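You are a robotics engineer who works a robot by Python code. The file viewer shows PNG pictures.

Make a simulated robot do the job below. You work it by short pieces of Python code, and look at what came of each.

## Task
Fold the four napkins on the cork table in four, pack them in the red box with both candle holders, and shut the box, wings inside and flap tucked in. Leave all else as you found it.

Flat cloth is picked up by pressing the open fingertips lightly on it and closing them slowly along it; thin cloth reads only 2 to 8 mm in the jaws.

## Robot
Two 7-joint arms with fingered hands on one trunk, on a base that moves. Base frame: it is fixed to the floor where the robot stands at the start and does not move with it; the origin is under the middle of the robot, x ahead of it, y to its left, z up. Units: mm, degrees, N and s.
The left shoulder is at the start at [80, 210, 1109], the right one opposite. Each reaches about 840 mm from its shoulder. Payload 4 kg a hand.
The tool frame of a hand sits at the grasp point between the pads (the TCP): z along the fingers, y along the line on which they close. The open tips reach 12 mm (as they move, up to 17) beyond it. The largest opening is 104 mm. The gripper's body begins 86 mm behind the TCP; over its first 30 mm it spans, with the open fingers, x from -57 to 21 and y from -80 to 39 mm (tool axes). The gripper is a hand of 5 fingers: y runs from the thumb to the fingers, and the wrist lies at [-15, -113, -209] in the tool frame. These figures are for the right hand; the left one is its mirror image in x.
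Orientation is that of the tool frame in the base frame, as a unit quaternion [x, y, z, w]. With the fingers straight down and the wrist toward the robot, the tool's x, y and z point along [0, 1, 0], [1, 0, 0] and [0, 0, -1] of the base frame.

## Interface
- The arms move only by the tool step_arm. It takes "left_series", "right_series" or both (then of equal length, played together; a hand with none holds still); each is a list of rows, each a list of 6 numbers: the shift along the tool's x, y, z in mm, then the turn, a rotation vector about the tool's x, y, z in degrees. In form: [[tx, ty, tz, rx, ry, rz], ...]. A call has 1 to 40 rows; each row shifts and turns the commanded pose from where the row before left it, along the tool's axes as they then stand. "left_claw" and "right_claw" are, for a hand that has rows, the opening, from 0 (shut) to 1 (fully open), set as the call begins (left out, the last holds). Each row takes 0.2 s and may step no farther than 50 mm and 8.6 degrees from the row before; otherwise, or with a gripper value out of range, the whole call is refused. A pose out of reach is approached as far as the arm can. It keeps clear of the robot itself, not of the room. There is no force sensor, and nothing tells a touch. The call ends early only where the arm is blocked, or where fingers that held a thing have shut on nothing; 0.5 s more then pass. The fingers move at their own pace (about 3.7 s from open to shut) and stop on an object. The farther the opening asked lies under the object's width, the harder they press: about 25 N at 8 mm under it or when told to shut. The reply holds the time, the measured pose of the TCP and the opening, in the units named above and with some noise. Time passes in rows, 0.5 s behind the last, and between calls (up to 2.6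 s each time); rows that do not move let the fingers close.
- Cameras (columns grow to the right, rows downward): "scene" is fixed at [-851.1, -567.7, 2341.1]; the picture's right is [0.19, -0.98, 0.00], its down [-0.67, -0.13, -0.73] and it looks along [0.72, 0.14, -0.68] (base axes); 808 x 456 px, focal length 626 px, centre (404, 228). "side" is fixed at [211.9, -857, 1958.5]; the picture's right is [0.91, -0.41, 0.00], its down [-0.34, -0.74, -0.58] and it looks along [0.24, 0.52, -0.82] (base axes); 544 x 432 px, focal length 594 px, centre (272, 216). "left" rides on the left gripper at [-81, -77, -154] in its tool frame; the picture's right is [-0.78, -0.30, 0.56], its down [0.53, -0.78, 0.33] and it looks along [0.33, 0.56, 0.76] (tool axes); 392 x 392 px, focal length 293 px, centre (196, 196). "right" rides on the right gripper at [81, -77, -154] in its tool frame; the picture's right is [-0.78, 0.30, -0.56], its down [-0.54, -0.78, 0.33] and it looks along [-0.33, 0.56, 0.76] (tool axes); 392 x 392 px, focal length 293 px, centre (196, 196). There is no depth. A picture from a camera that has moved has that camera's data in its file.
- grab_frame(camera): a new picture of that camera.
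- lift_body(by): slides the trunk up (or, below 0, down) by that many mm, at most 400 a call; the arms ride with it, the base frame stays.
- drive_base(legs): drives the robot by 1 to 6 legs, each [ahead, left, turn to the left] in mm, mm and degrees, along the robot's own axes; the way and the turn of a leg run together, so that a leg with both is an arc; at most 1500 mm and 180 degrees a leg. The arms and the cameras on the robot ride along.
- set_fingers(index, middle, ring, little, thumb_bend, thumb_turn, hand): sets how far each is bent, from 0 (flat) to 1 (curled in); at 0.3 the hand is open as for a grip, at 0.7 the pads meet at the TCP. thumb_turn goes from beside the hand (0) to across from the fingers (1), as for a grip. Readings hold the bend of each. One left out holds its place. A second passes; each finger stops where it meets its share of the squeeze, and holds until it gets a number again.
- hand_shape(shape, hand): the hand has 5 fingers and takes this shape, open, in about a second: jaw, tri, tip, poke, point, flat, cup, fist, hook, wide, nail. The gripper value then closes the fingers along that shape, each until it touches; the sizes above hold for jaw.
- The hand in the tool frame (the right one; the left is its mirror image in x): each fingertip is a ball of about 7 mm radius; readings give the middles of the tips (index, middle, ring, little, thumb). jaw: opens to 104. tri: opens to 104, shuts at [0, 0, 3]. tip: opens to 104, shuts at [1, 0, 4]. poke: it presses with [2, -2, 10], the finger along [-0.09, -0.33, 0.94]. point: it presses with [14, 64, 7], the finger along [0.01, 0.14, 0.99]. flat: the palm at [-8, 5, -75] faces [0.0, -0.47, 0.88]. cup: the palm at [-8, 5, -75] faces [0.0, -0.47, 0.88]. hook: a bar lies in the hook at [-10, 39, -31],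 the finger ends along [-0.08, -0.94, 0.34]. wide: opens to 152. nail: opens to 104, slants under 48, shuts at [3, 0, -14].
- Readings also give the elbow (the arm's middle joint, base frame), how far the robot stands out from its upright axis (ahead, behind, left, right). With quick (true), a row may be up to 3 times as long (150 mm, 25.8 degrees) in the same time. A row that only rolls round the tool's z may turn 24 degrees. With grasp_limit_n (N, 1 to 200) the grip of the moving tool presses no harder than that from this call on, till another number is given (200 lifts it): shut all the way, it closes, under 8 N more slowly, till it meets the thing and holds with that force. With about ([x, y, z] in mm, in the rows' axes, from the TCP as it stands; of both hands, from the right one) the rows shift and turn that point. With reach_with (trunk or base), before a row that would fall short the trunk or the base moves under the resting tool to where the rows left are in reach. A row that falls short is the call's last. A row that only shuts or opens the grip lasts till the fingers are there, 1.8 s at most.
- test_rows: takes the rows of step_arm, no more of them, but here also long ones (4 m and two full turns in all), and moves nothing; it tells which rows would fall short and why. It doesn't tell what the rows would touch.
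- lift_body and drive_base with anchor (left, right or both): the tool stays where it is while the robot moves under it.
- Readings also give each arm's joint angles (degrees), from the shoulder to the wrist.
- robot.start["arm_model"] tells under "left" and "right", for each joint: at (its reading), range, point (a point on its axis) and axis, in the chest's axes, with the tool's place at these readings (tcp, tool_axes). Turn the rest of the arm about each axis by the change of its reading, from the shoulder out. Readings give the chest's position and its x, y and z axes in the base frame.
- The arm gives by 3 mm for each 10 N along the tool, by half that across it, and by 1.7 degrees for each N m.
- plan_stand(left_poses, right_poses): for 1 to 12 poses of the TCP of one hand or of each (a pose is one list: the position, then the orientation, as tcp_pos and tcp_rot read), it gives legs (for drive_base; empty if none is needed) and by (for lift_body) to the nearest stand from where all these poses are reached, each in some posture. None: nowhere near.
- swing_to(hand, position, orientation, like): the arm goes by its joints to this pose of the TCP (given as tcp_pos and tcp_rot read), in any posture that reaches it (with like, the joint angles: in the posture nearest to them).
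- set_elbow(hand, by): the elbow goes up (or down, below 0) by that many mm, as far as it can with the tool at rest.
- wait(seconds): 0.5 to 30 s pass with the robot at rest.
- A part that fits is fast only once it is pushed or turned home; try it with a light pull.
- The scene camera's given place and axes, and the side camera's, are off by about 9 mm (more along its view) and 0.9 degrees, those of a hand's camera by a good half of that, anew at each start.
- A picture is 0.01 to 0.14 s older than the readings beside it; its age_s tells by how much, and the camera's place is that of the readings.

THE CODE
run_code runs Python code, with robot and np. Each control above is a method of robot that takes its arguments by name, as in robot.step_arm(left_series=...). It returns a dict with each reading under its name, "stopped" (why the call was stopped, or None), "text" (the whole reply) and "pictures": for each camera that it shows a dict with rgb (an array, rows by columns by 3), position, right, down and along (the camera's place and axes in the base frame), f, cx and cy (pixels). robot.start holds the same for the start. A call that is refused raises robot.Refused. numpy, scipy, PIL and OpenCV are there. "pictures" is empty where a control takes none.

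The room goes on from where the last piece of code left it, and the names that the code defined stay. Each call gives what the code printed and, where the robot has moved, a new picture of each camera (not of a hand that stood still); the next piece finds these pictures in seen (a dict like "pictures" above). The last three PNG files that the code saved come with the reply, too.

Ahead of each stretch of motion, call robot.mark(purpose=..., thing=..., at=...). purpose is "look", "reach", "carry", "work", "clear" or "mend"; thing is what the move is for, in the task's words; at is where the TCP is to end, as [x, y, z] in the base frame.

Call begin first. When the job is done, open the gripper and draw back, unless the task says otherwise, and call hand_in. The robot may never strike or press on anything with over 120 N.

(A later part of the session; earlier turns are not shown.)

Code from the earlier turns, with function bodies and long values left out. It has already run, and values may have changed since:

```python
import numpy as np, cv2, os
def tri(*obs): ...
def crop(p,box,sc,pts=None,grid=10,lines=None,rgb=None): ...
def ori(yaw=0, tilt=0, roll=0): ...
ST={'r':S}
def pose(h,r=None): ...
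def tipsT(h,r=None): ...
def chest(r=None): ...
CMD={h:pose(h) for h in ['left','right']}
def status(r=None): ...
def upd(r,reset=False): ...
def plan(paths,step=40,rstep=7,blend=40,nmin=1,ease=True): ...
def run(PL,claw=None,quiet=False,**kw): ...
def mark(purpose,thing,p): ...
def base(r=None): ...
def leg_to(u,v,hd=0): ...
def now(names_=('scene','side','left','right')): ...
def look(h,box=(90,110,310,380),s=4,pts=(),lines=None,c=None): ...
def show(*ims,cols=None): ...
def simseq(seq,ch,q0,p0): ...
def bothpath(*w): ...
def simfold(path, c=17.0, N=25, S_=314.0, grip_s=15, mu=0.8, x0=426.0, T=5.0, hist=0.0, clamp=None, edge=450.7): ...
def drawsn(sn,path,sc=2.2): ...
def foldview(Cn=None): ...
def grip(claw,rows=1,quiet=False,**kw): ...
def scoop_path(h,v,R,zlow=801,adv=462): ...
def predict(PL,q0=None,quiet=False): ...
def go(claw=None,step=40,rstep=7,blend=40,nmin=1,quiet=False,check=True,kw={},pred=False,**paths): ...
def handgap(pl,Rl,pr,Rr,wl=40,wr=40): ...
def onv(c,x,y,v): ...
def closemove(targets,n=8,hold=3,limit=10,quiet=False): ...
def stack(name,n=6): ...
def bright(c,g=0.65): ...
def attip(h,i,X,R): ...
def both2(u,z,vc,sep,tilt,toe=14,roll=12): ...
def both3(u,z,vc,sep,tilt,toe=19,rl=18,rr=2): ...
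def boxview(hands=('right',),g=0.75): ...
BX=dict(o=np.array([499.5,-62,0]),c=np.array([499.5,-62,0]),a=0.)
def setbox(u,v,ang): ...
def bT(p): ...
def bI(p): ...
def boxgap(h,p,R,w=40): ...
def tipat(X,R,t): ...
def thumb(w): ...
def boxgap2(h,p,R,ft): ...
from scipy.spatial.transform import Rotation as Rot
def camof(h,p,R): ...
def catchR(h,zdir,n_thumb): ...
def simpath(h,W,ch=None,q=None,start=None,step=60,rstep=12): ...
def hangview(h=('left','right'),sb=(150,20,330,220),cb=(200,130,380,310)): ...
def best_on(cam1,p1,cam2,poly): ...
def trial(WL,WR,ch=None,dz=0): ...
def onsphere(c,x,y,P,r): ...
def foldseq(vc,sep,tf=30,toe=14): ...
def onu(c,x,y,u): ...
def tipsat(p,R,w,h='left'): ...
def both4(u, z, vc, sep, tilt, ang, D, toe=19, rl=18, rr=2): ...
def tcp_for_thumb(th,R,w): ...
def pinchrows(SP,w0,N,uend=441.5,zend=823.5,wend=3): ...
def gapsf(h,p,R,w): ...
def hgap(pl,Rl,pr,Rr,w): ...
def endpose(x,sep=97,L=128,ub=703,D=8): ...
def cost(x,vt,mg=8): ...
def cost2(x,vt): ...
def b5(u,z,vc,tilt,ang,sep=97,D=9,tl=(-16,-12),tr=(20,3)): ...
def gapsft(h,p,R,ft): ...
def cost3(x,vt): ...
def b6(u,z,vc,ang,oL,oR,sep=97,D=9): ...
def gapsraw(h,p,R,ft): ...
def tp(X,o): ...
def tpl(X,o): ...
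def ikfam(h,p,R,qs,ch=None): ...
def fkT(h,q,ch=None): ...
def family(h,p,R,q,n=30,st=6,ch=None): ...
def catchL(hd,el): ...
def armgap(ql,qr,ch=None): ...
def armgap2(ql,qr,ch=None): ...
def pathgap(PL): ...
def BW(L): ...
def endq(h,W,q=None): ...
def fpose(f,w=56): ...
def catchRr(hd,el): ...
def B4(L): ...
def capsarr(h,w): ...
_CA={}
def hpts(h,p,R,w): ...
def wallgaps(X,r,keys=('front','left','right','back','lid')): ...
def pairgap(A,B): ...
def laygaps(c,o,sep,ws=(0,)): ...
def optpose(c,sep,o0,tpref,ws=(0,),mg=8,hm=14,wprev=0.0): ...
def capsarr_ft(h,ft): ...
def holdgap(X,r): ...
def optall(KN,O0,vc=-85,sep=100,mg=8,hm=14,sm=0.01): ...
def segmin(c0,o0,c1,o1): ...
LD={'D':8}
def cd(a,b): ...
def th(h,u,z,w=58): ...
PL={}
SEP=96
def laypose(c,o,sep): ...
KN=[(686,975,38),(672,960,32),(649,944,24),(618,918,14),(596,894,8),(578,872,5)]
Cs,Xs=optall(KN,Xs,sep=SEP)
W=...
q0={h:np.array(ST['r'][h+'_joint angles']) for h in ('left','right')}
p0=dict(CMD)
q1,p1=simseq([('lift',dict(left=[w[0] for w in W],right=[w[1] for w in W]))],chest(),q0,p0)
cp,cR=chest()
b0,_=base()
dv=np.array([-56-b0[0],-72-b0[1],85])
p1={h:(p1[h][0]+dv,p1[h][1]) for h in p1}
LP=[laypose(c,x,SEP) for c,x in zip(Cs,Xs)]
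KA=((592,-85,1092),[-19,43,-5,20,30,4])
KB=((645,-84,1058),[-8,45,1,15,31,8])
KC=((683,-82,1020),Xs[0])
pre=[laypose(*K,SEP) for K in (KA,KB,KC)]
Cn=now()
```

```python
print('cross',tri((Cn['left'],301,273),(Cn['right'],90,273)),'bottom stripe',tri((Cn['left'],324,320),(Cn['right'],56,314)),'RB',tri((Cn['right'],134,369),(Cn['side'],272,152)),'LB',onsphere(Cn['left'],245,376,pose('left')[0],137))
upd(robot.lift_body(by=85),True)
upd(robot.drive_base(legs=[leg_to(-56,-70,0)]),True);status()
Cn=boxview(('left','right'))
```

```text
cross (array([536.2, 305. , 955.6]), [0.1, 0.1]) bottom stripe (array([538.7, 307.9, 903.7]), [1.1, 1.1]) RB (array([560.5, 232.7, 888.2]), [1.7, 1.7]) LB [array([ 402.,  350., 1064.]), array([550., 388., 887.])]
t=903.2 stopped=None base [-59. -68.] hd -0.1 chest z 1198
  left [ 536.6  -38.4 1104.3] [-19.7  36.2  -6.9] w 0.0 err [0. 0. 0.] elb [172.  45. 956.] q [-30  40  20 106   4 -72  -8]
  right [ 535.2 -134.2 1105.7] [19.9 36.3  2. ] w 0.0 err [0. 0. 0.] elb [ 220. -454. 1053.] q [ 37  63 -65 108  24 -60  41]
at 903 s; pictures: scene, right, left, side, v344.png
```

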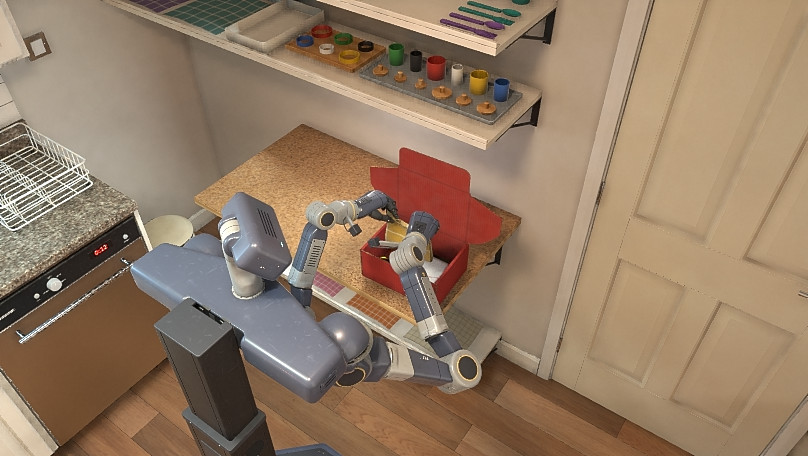

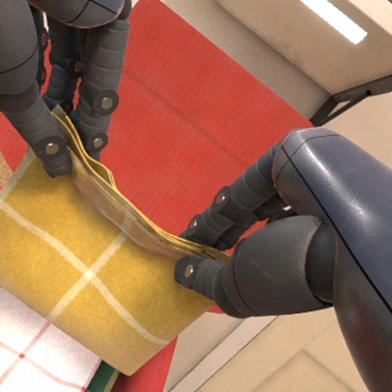

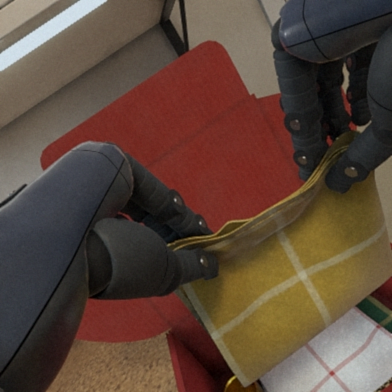

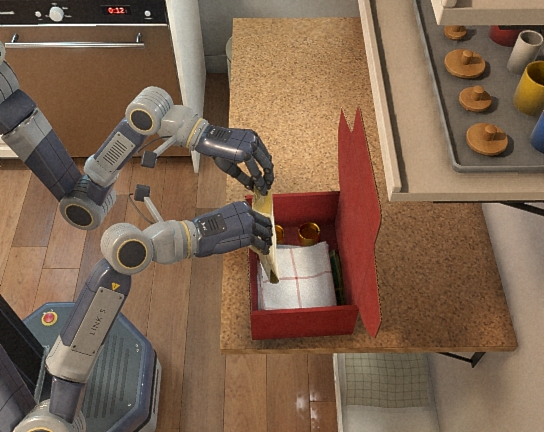

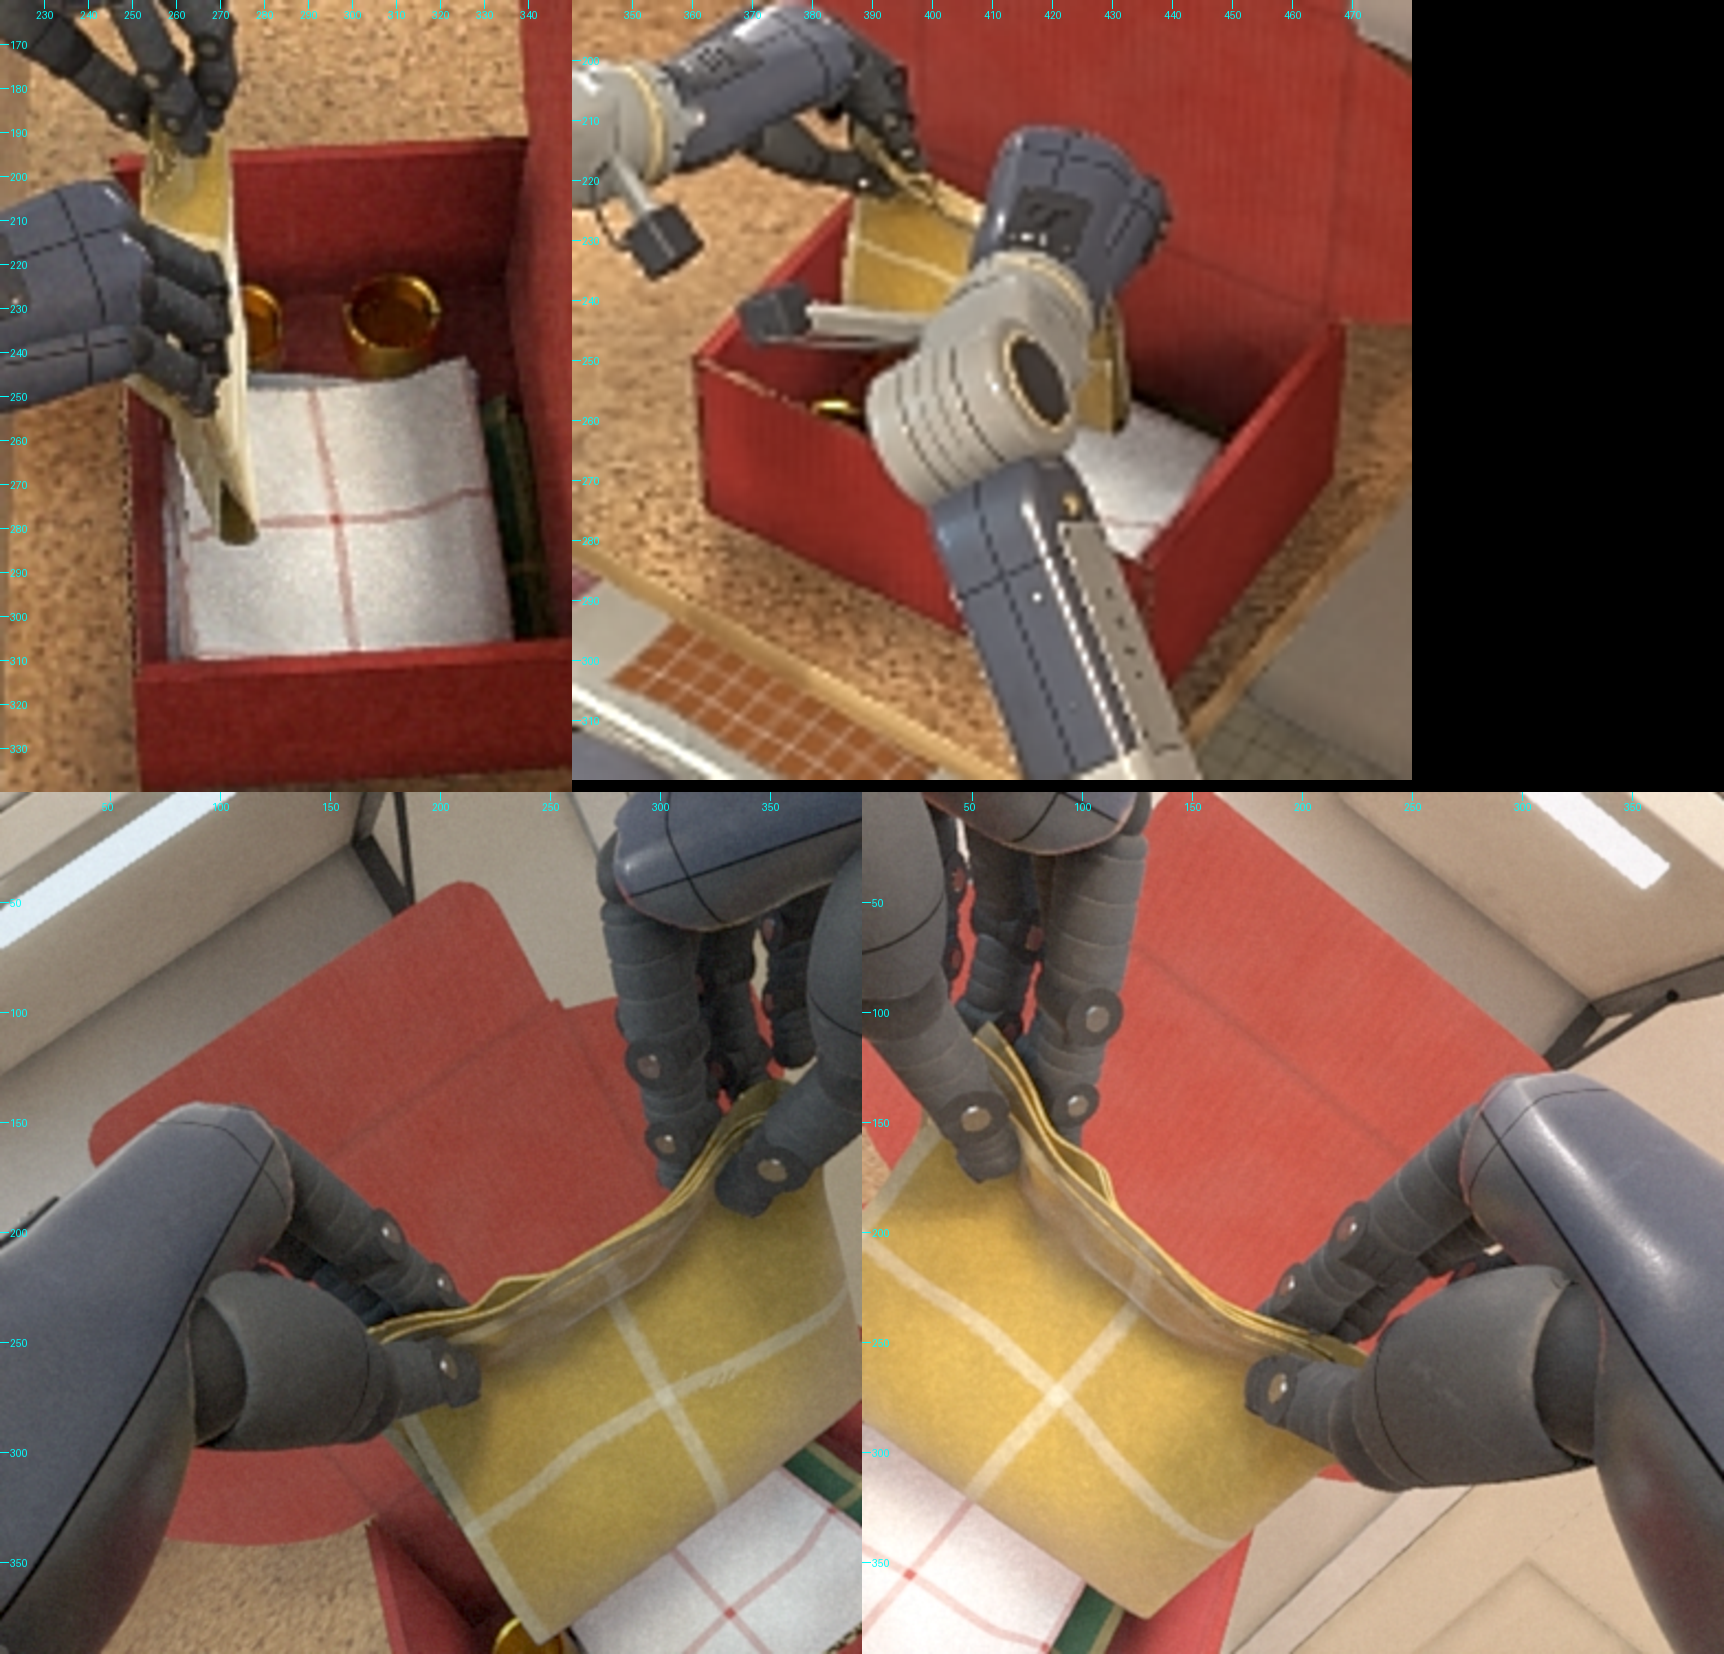

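```python
KN=[(686,984,38),(672,968,32),(649,950,24),(619,922,14),(598,897,8),(580,872,5)]
Cs,Xs=optall(KN,Xs,vc=-83,sep=SEP)
LP=[laypose(c,x,SEP) for c,x in zip(Cs,Xs)]
KA=((592,-84,1092),[-19,43,-5,20,30,4]);KB=((645,-82,1062),[-11,44,1,13,31,8]);KC=((683,-80,1025),Xs[0])
pre=[laypose(*K,SEP) for K in (KA,KB,KC)]
paths=dict(left=[x[0] for x in pre]+[LP[0][0]],right=[x[1] for x in pre]+[LP[0][1]])
PL=plan(paths,20,7,25,1)
print([round(pairgap(hpts('left',*a,0),hpts('right',*b,0))) for a,b in zip(PL['left'],PL['right'])])
print([round(min(wallgaps(*hpts('left',*a,0)).min(),wallgaps(*hpts('right',*b,0)).min())) for a,b in zip(PL['left'],PL['right'])])
```

```text
[686. -79. 984.] [-8. 39.  3.  2. 32. 10.] [ 89.  74. 137.  40.  12. 105. 182.  47.  40.   8.] 14 hold 125
[672. -80. 968.] [-8. 35.  3.  3. 27. 10.] [ 83.  63. 136.  35.  22.  99. 181.  33.  36.  18.] 14 hold 109
[649. -81. 950.] [-11.  29.   1.   5.  19.  11.] [ 75.  53. 145.  46.  40.  84. 180.  18.  49.  34.] 15 hold 91
[619. -82. 922.] [-15.  21.  -3.  10.  10.  12.] [ 46.  47. 142.  63.  61.  54. 179.   9.  57.  56.] 17 hold 65
[598. -83. 897.] [-18.  13. -11.  16.   7.   9.] [ 28.  35. 141.  69.  72.  33. 175.   8.  69.  72.] 17 hold 43
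[580. -84. 872.] [-19.   9. -15.  21.   5.   2.] [ 13.  17. 139.  77.  84.  10. 163.   8.  81.  85.] 14 hold 16
[22, 23, 28, 33, 25, 20, 19, 14, 13, 14, 14, 14, 14]
[142, 130, 113, 94, 78, 63, 49, 35, 23, 14, 10, 8, 8]
at 903 s; pictures: none, as the robot has not moved
```

```python
mark('carry','yellow napkin',(580,-84,872))
go(left=[x[0] for x in pre]+[x[0] for x in LP],right=[x[1] for x in pre]+[x[1] for x in LP],step=[22,22,20,16,12,14,14,14,12],rstep=6,blend=10,pred=True)
Cn=boxview(('left','right'))
```

```text
pred left q [-25  39  27  70  10 -66 -16] elb [179.  59. 954.] counter gap 751 table/box gap 185 margins [ 77  78 120  43 147  46 156] max j6 -32 min j2 39
 pred right q [ 24  59 -71  70  41 -54  23] elb [ 246. -400. 1036.] counter gap 1183 table/box gap 140 margins [ 70  56  76  42 120  57 113] max j6 -45 min j2 59
t=908.7 stopped=None base [-59. -68.] hd -0.1 chest z 1198
  left [577.1 -35.  875.1] [-18.9   8.9 -15.2] w 0.0 err [-0.4 -0.  -0.2] elb [176.  60. 953.] q [-24  39  26  71  10 -67 -16]
  right [ 581.7 -131.   875.2] [20.8  5.2  2.3] w 0.0 err [-0.3  1.1 -0.3] elb [ 244. -401. 1035.] q [ 24  58 -71  71  40 -55  23]
at 909 s; pictures: scene, right, left, side, v345.png
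```

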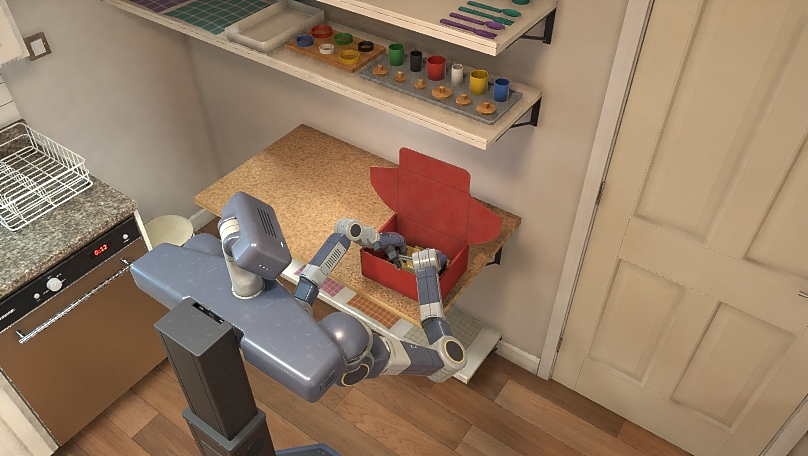

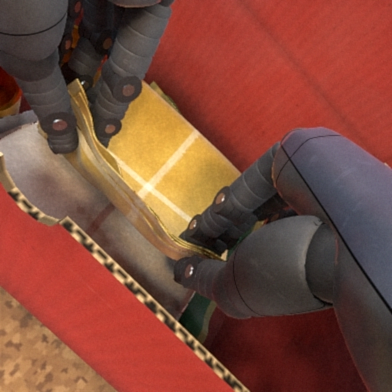

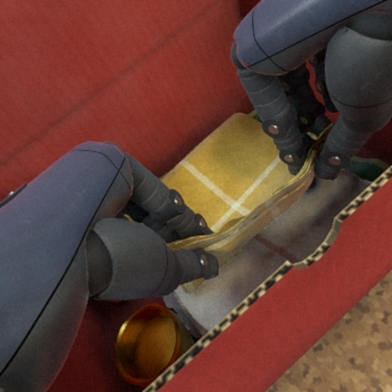

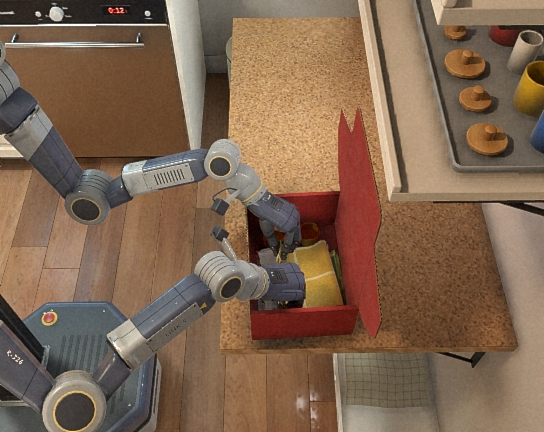

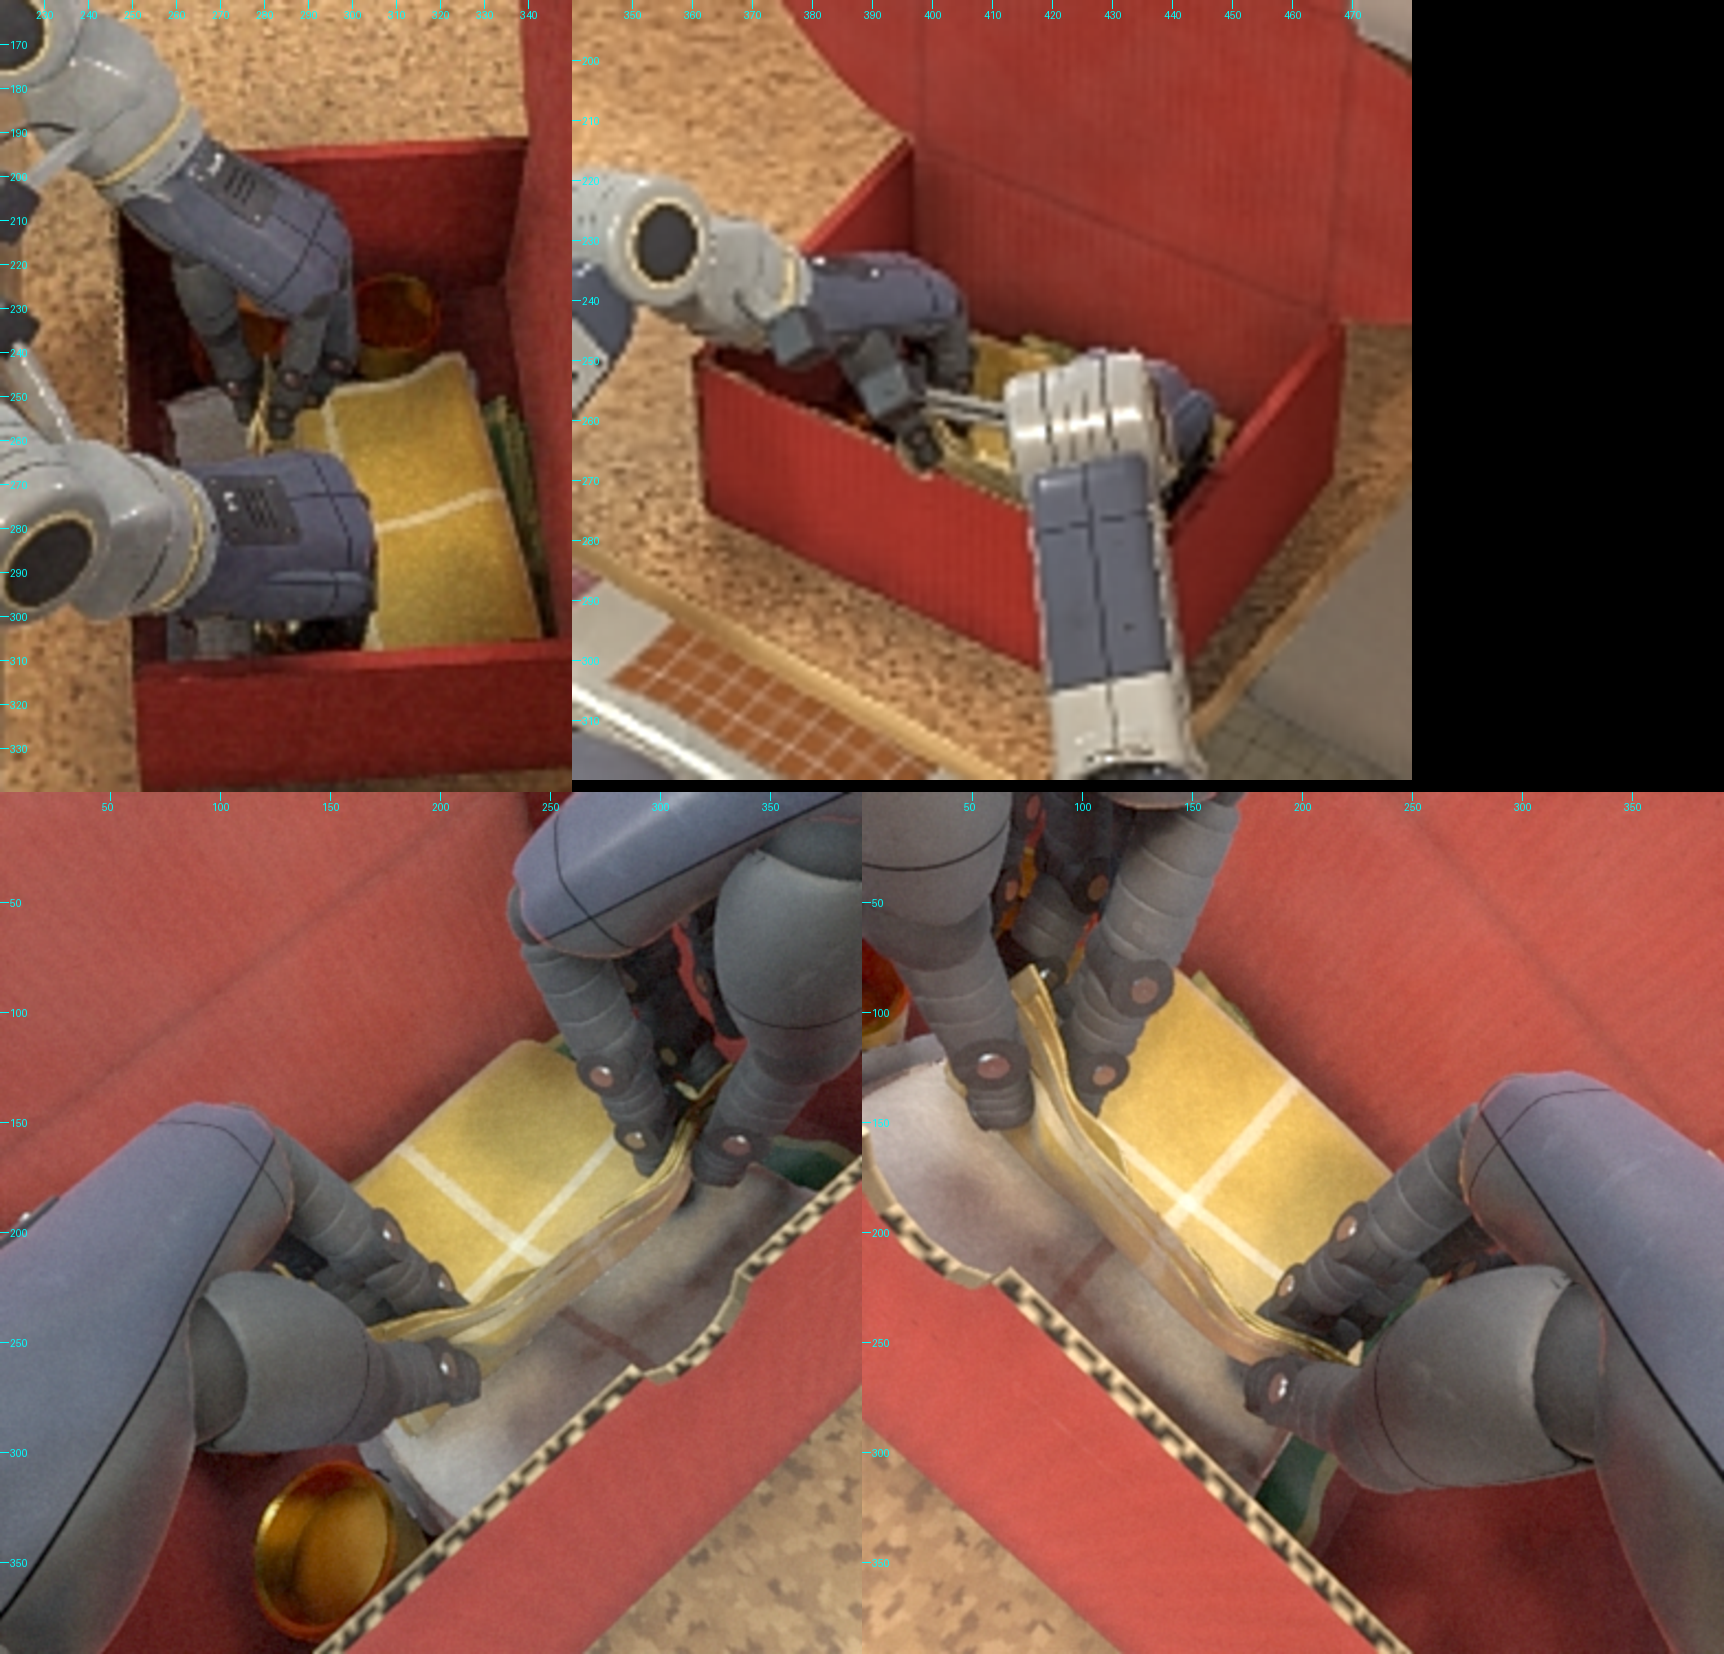

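```python
print('cross',tri((Cn['left'],234,207),(Cn['right'],147,187)),'far',tri((Cn['left'],183,162),(Cn['right'],197,131)),'edge',tri((Cn['left'],270,205),(Cn['right'],143,200)),'white',tri((Cn['left'],260,237),(Cn['right'],111,206)))
for u,z in [(574,866),(570,866),(566,872),(560,885)]:
    o=optpose((u,-84,z),SEP,Xs[-1],2,ws=(0,30),wprev=0.02);g,hg=laygaps((u,-84,z),o,SEP,(0,30));print(u,z,o.round(),g.round()[[0,1,5,7]],round(hg))
```

```text
cross (array([617.4, -80.3, 835. ]), [0.2, 0.2]) far (array([674.7, -71.8, 860.5]), [0.5, 0.5]) edge (array([567.7, -87.9, 885.8]), [2.5, 2.5]) white (array([575.4, -76.3, 846.5]), [1.2, 1.2])
574 866 [-21.   5. -14.  23.   2.   2.] [11. 19.  8.  8.] 14
570 866 [-18.   4. -16.  23.  -0.   3.] [ 8. 16.  8.  8.] 14
566 872 [-19.   1. -15.  23.  -3.   5.] [ 8. 21.  8.  8.] 14
560 885 [-24.  -2. -17.  25.  -7.  10.] [ 8. 28.  7.  9.] 39
at 909 s; pictures: none, as the robot has not moved
```

```python
P1=laypose((573,-84,863),[-20,5,-15,23,2,2],SEP);print(laygaps((573,-84,863),[-20,5,-15,23,2,2],SEP))
go(left=[P1[0]],right=[P1[1]],step=6,quiet=True)
mark('clear','yellow napkin',(569,-84,866))
X1=np.array([-18,3,-16,23,-1,3.]);P1=laypose((569,-84,866),X1,SEP)
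go(left=[P1[0]],right=[P1[1]],claw={'left':0.29,'right':0.29},nmin=6)
Cn=boxview(('left','right'))
```

```text
(array([ 10.61,  15.66, 140.79,  83.48,  86.83,   7.28, 160.94,   7.95,  86.95,  89.95]), np.float64(15.884004345383772))
t=911.6 stopped=None base [-59. -68.] hd -0.1 chest z 1198
  left [566.9 -34.9 869.6] [-18.1   2.7 -16.1] w 30.2 err [0.1 0.2 0.2] elb [186.  59. 960.] q [-24  41  26  69   8 -72 -14]
  right [ 571.1 -131.6  869.3] [22.7 -1.4  3.1] w 29.4 err [-0.3  0.5 -0.2] elb [ 254. -394. 1045.] q [ 22  61 -70  67  48 -60  18]
at 912 s; pictures: scene, right, left, side, v346.png
```

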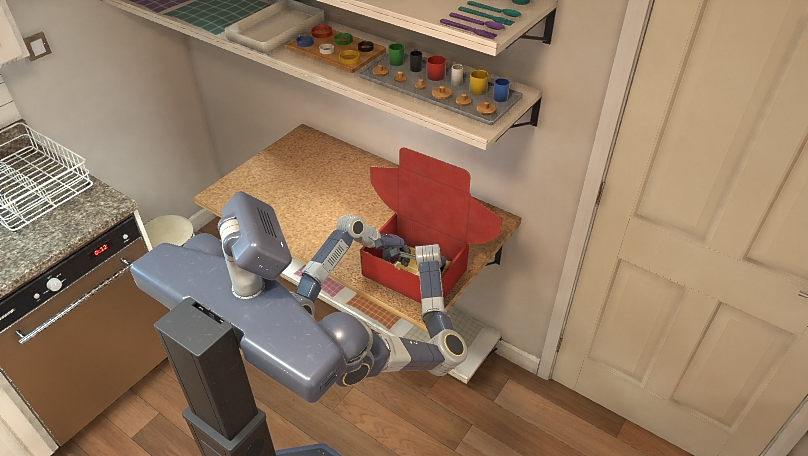

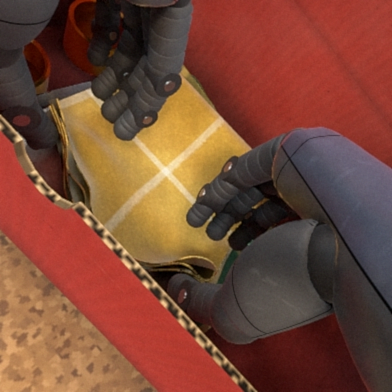

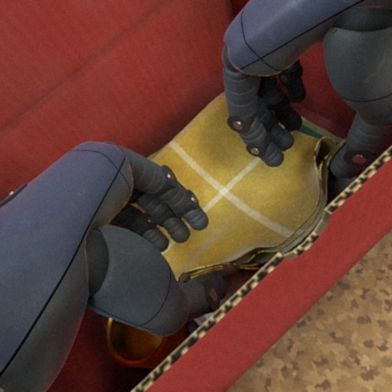

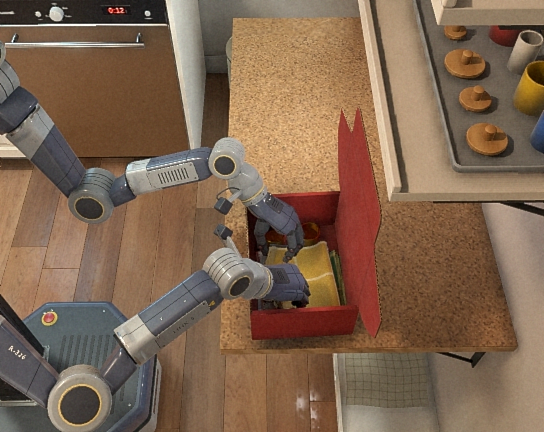

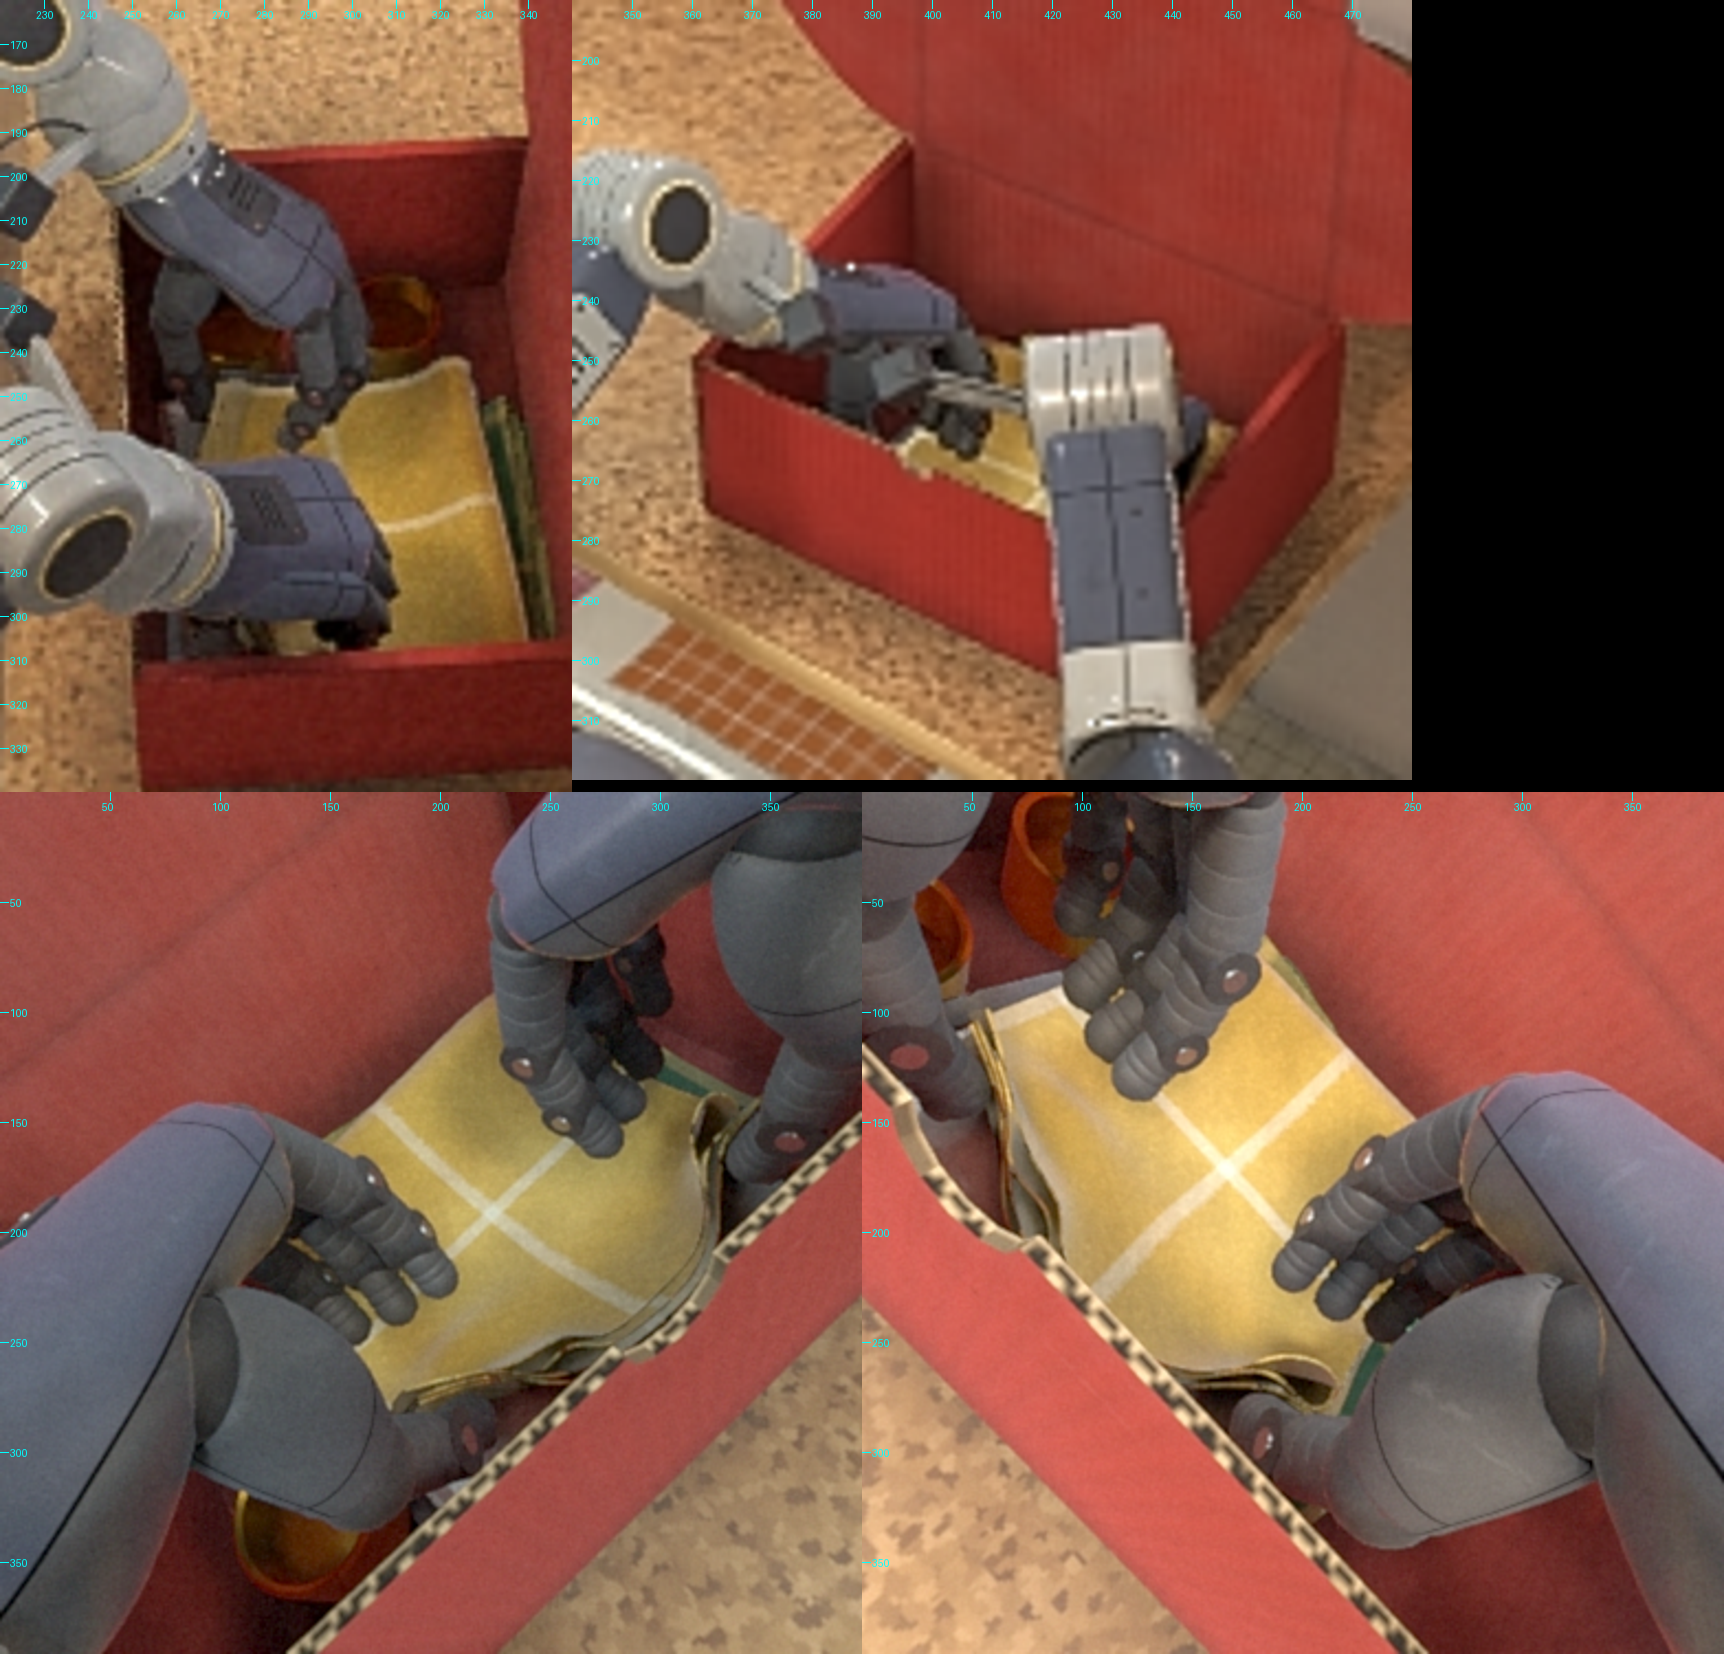

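```python
W=[];o=X1
for u,z,t in [(563,882,-4),(558,908,-6),(555,955,-2)]:
    o=optpose((u,-84,z),SEP,o,t,ws=(30,),wprev=0.03);g,hg=laygaps((u,-84,z),o,SEP,(30,));print(u,z,o.round(),g.round()[[0,5,7]],round(hg));W.append(laypose((u,-84,z),o,SEP))
mark('clear','yellow napkin',(555,-84,955))
go(left=[x[0] for x in W],right=[x[1] for x in W],step=14,rstep=4,blend=8)
Cn=boxview(('left','right'))
```

```text
563 882 [-18.  -2. -17.  23.  -6.   6.] [ 8.  8. 12.] 14
558 908 [-18.  -4. -16.  22.  -5.   6.] [ 9.  9. 22.] 14
555 955 [-17.  -3. -16.  22.  -3.   6.] [18. 18. 35.] 14
t=913.9 stopped=None base [-59. -68.] hd -0.1 chest z 1198
  left [553.4 -34.3 958.1] [-17.3  -3.  -16. ] w 30.2 err [ 0.2  0.9 -0.3] elb [225.  48. 996.] q [-22  51  22  73   4 -91  -8]
  right [ 557.4 -131.5  958.2] [22.2 -3.6  5.9] w 29.4 err [-0.2  0.7 -0.3] elb [ 270. -403. 1082.] q [ 23  69 -65  72  56 -72  21]
at 914 s; pictures: scene, right, left, side, v347.png
```

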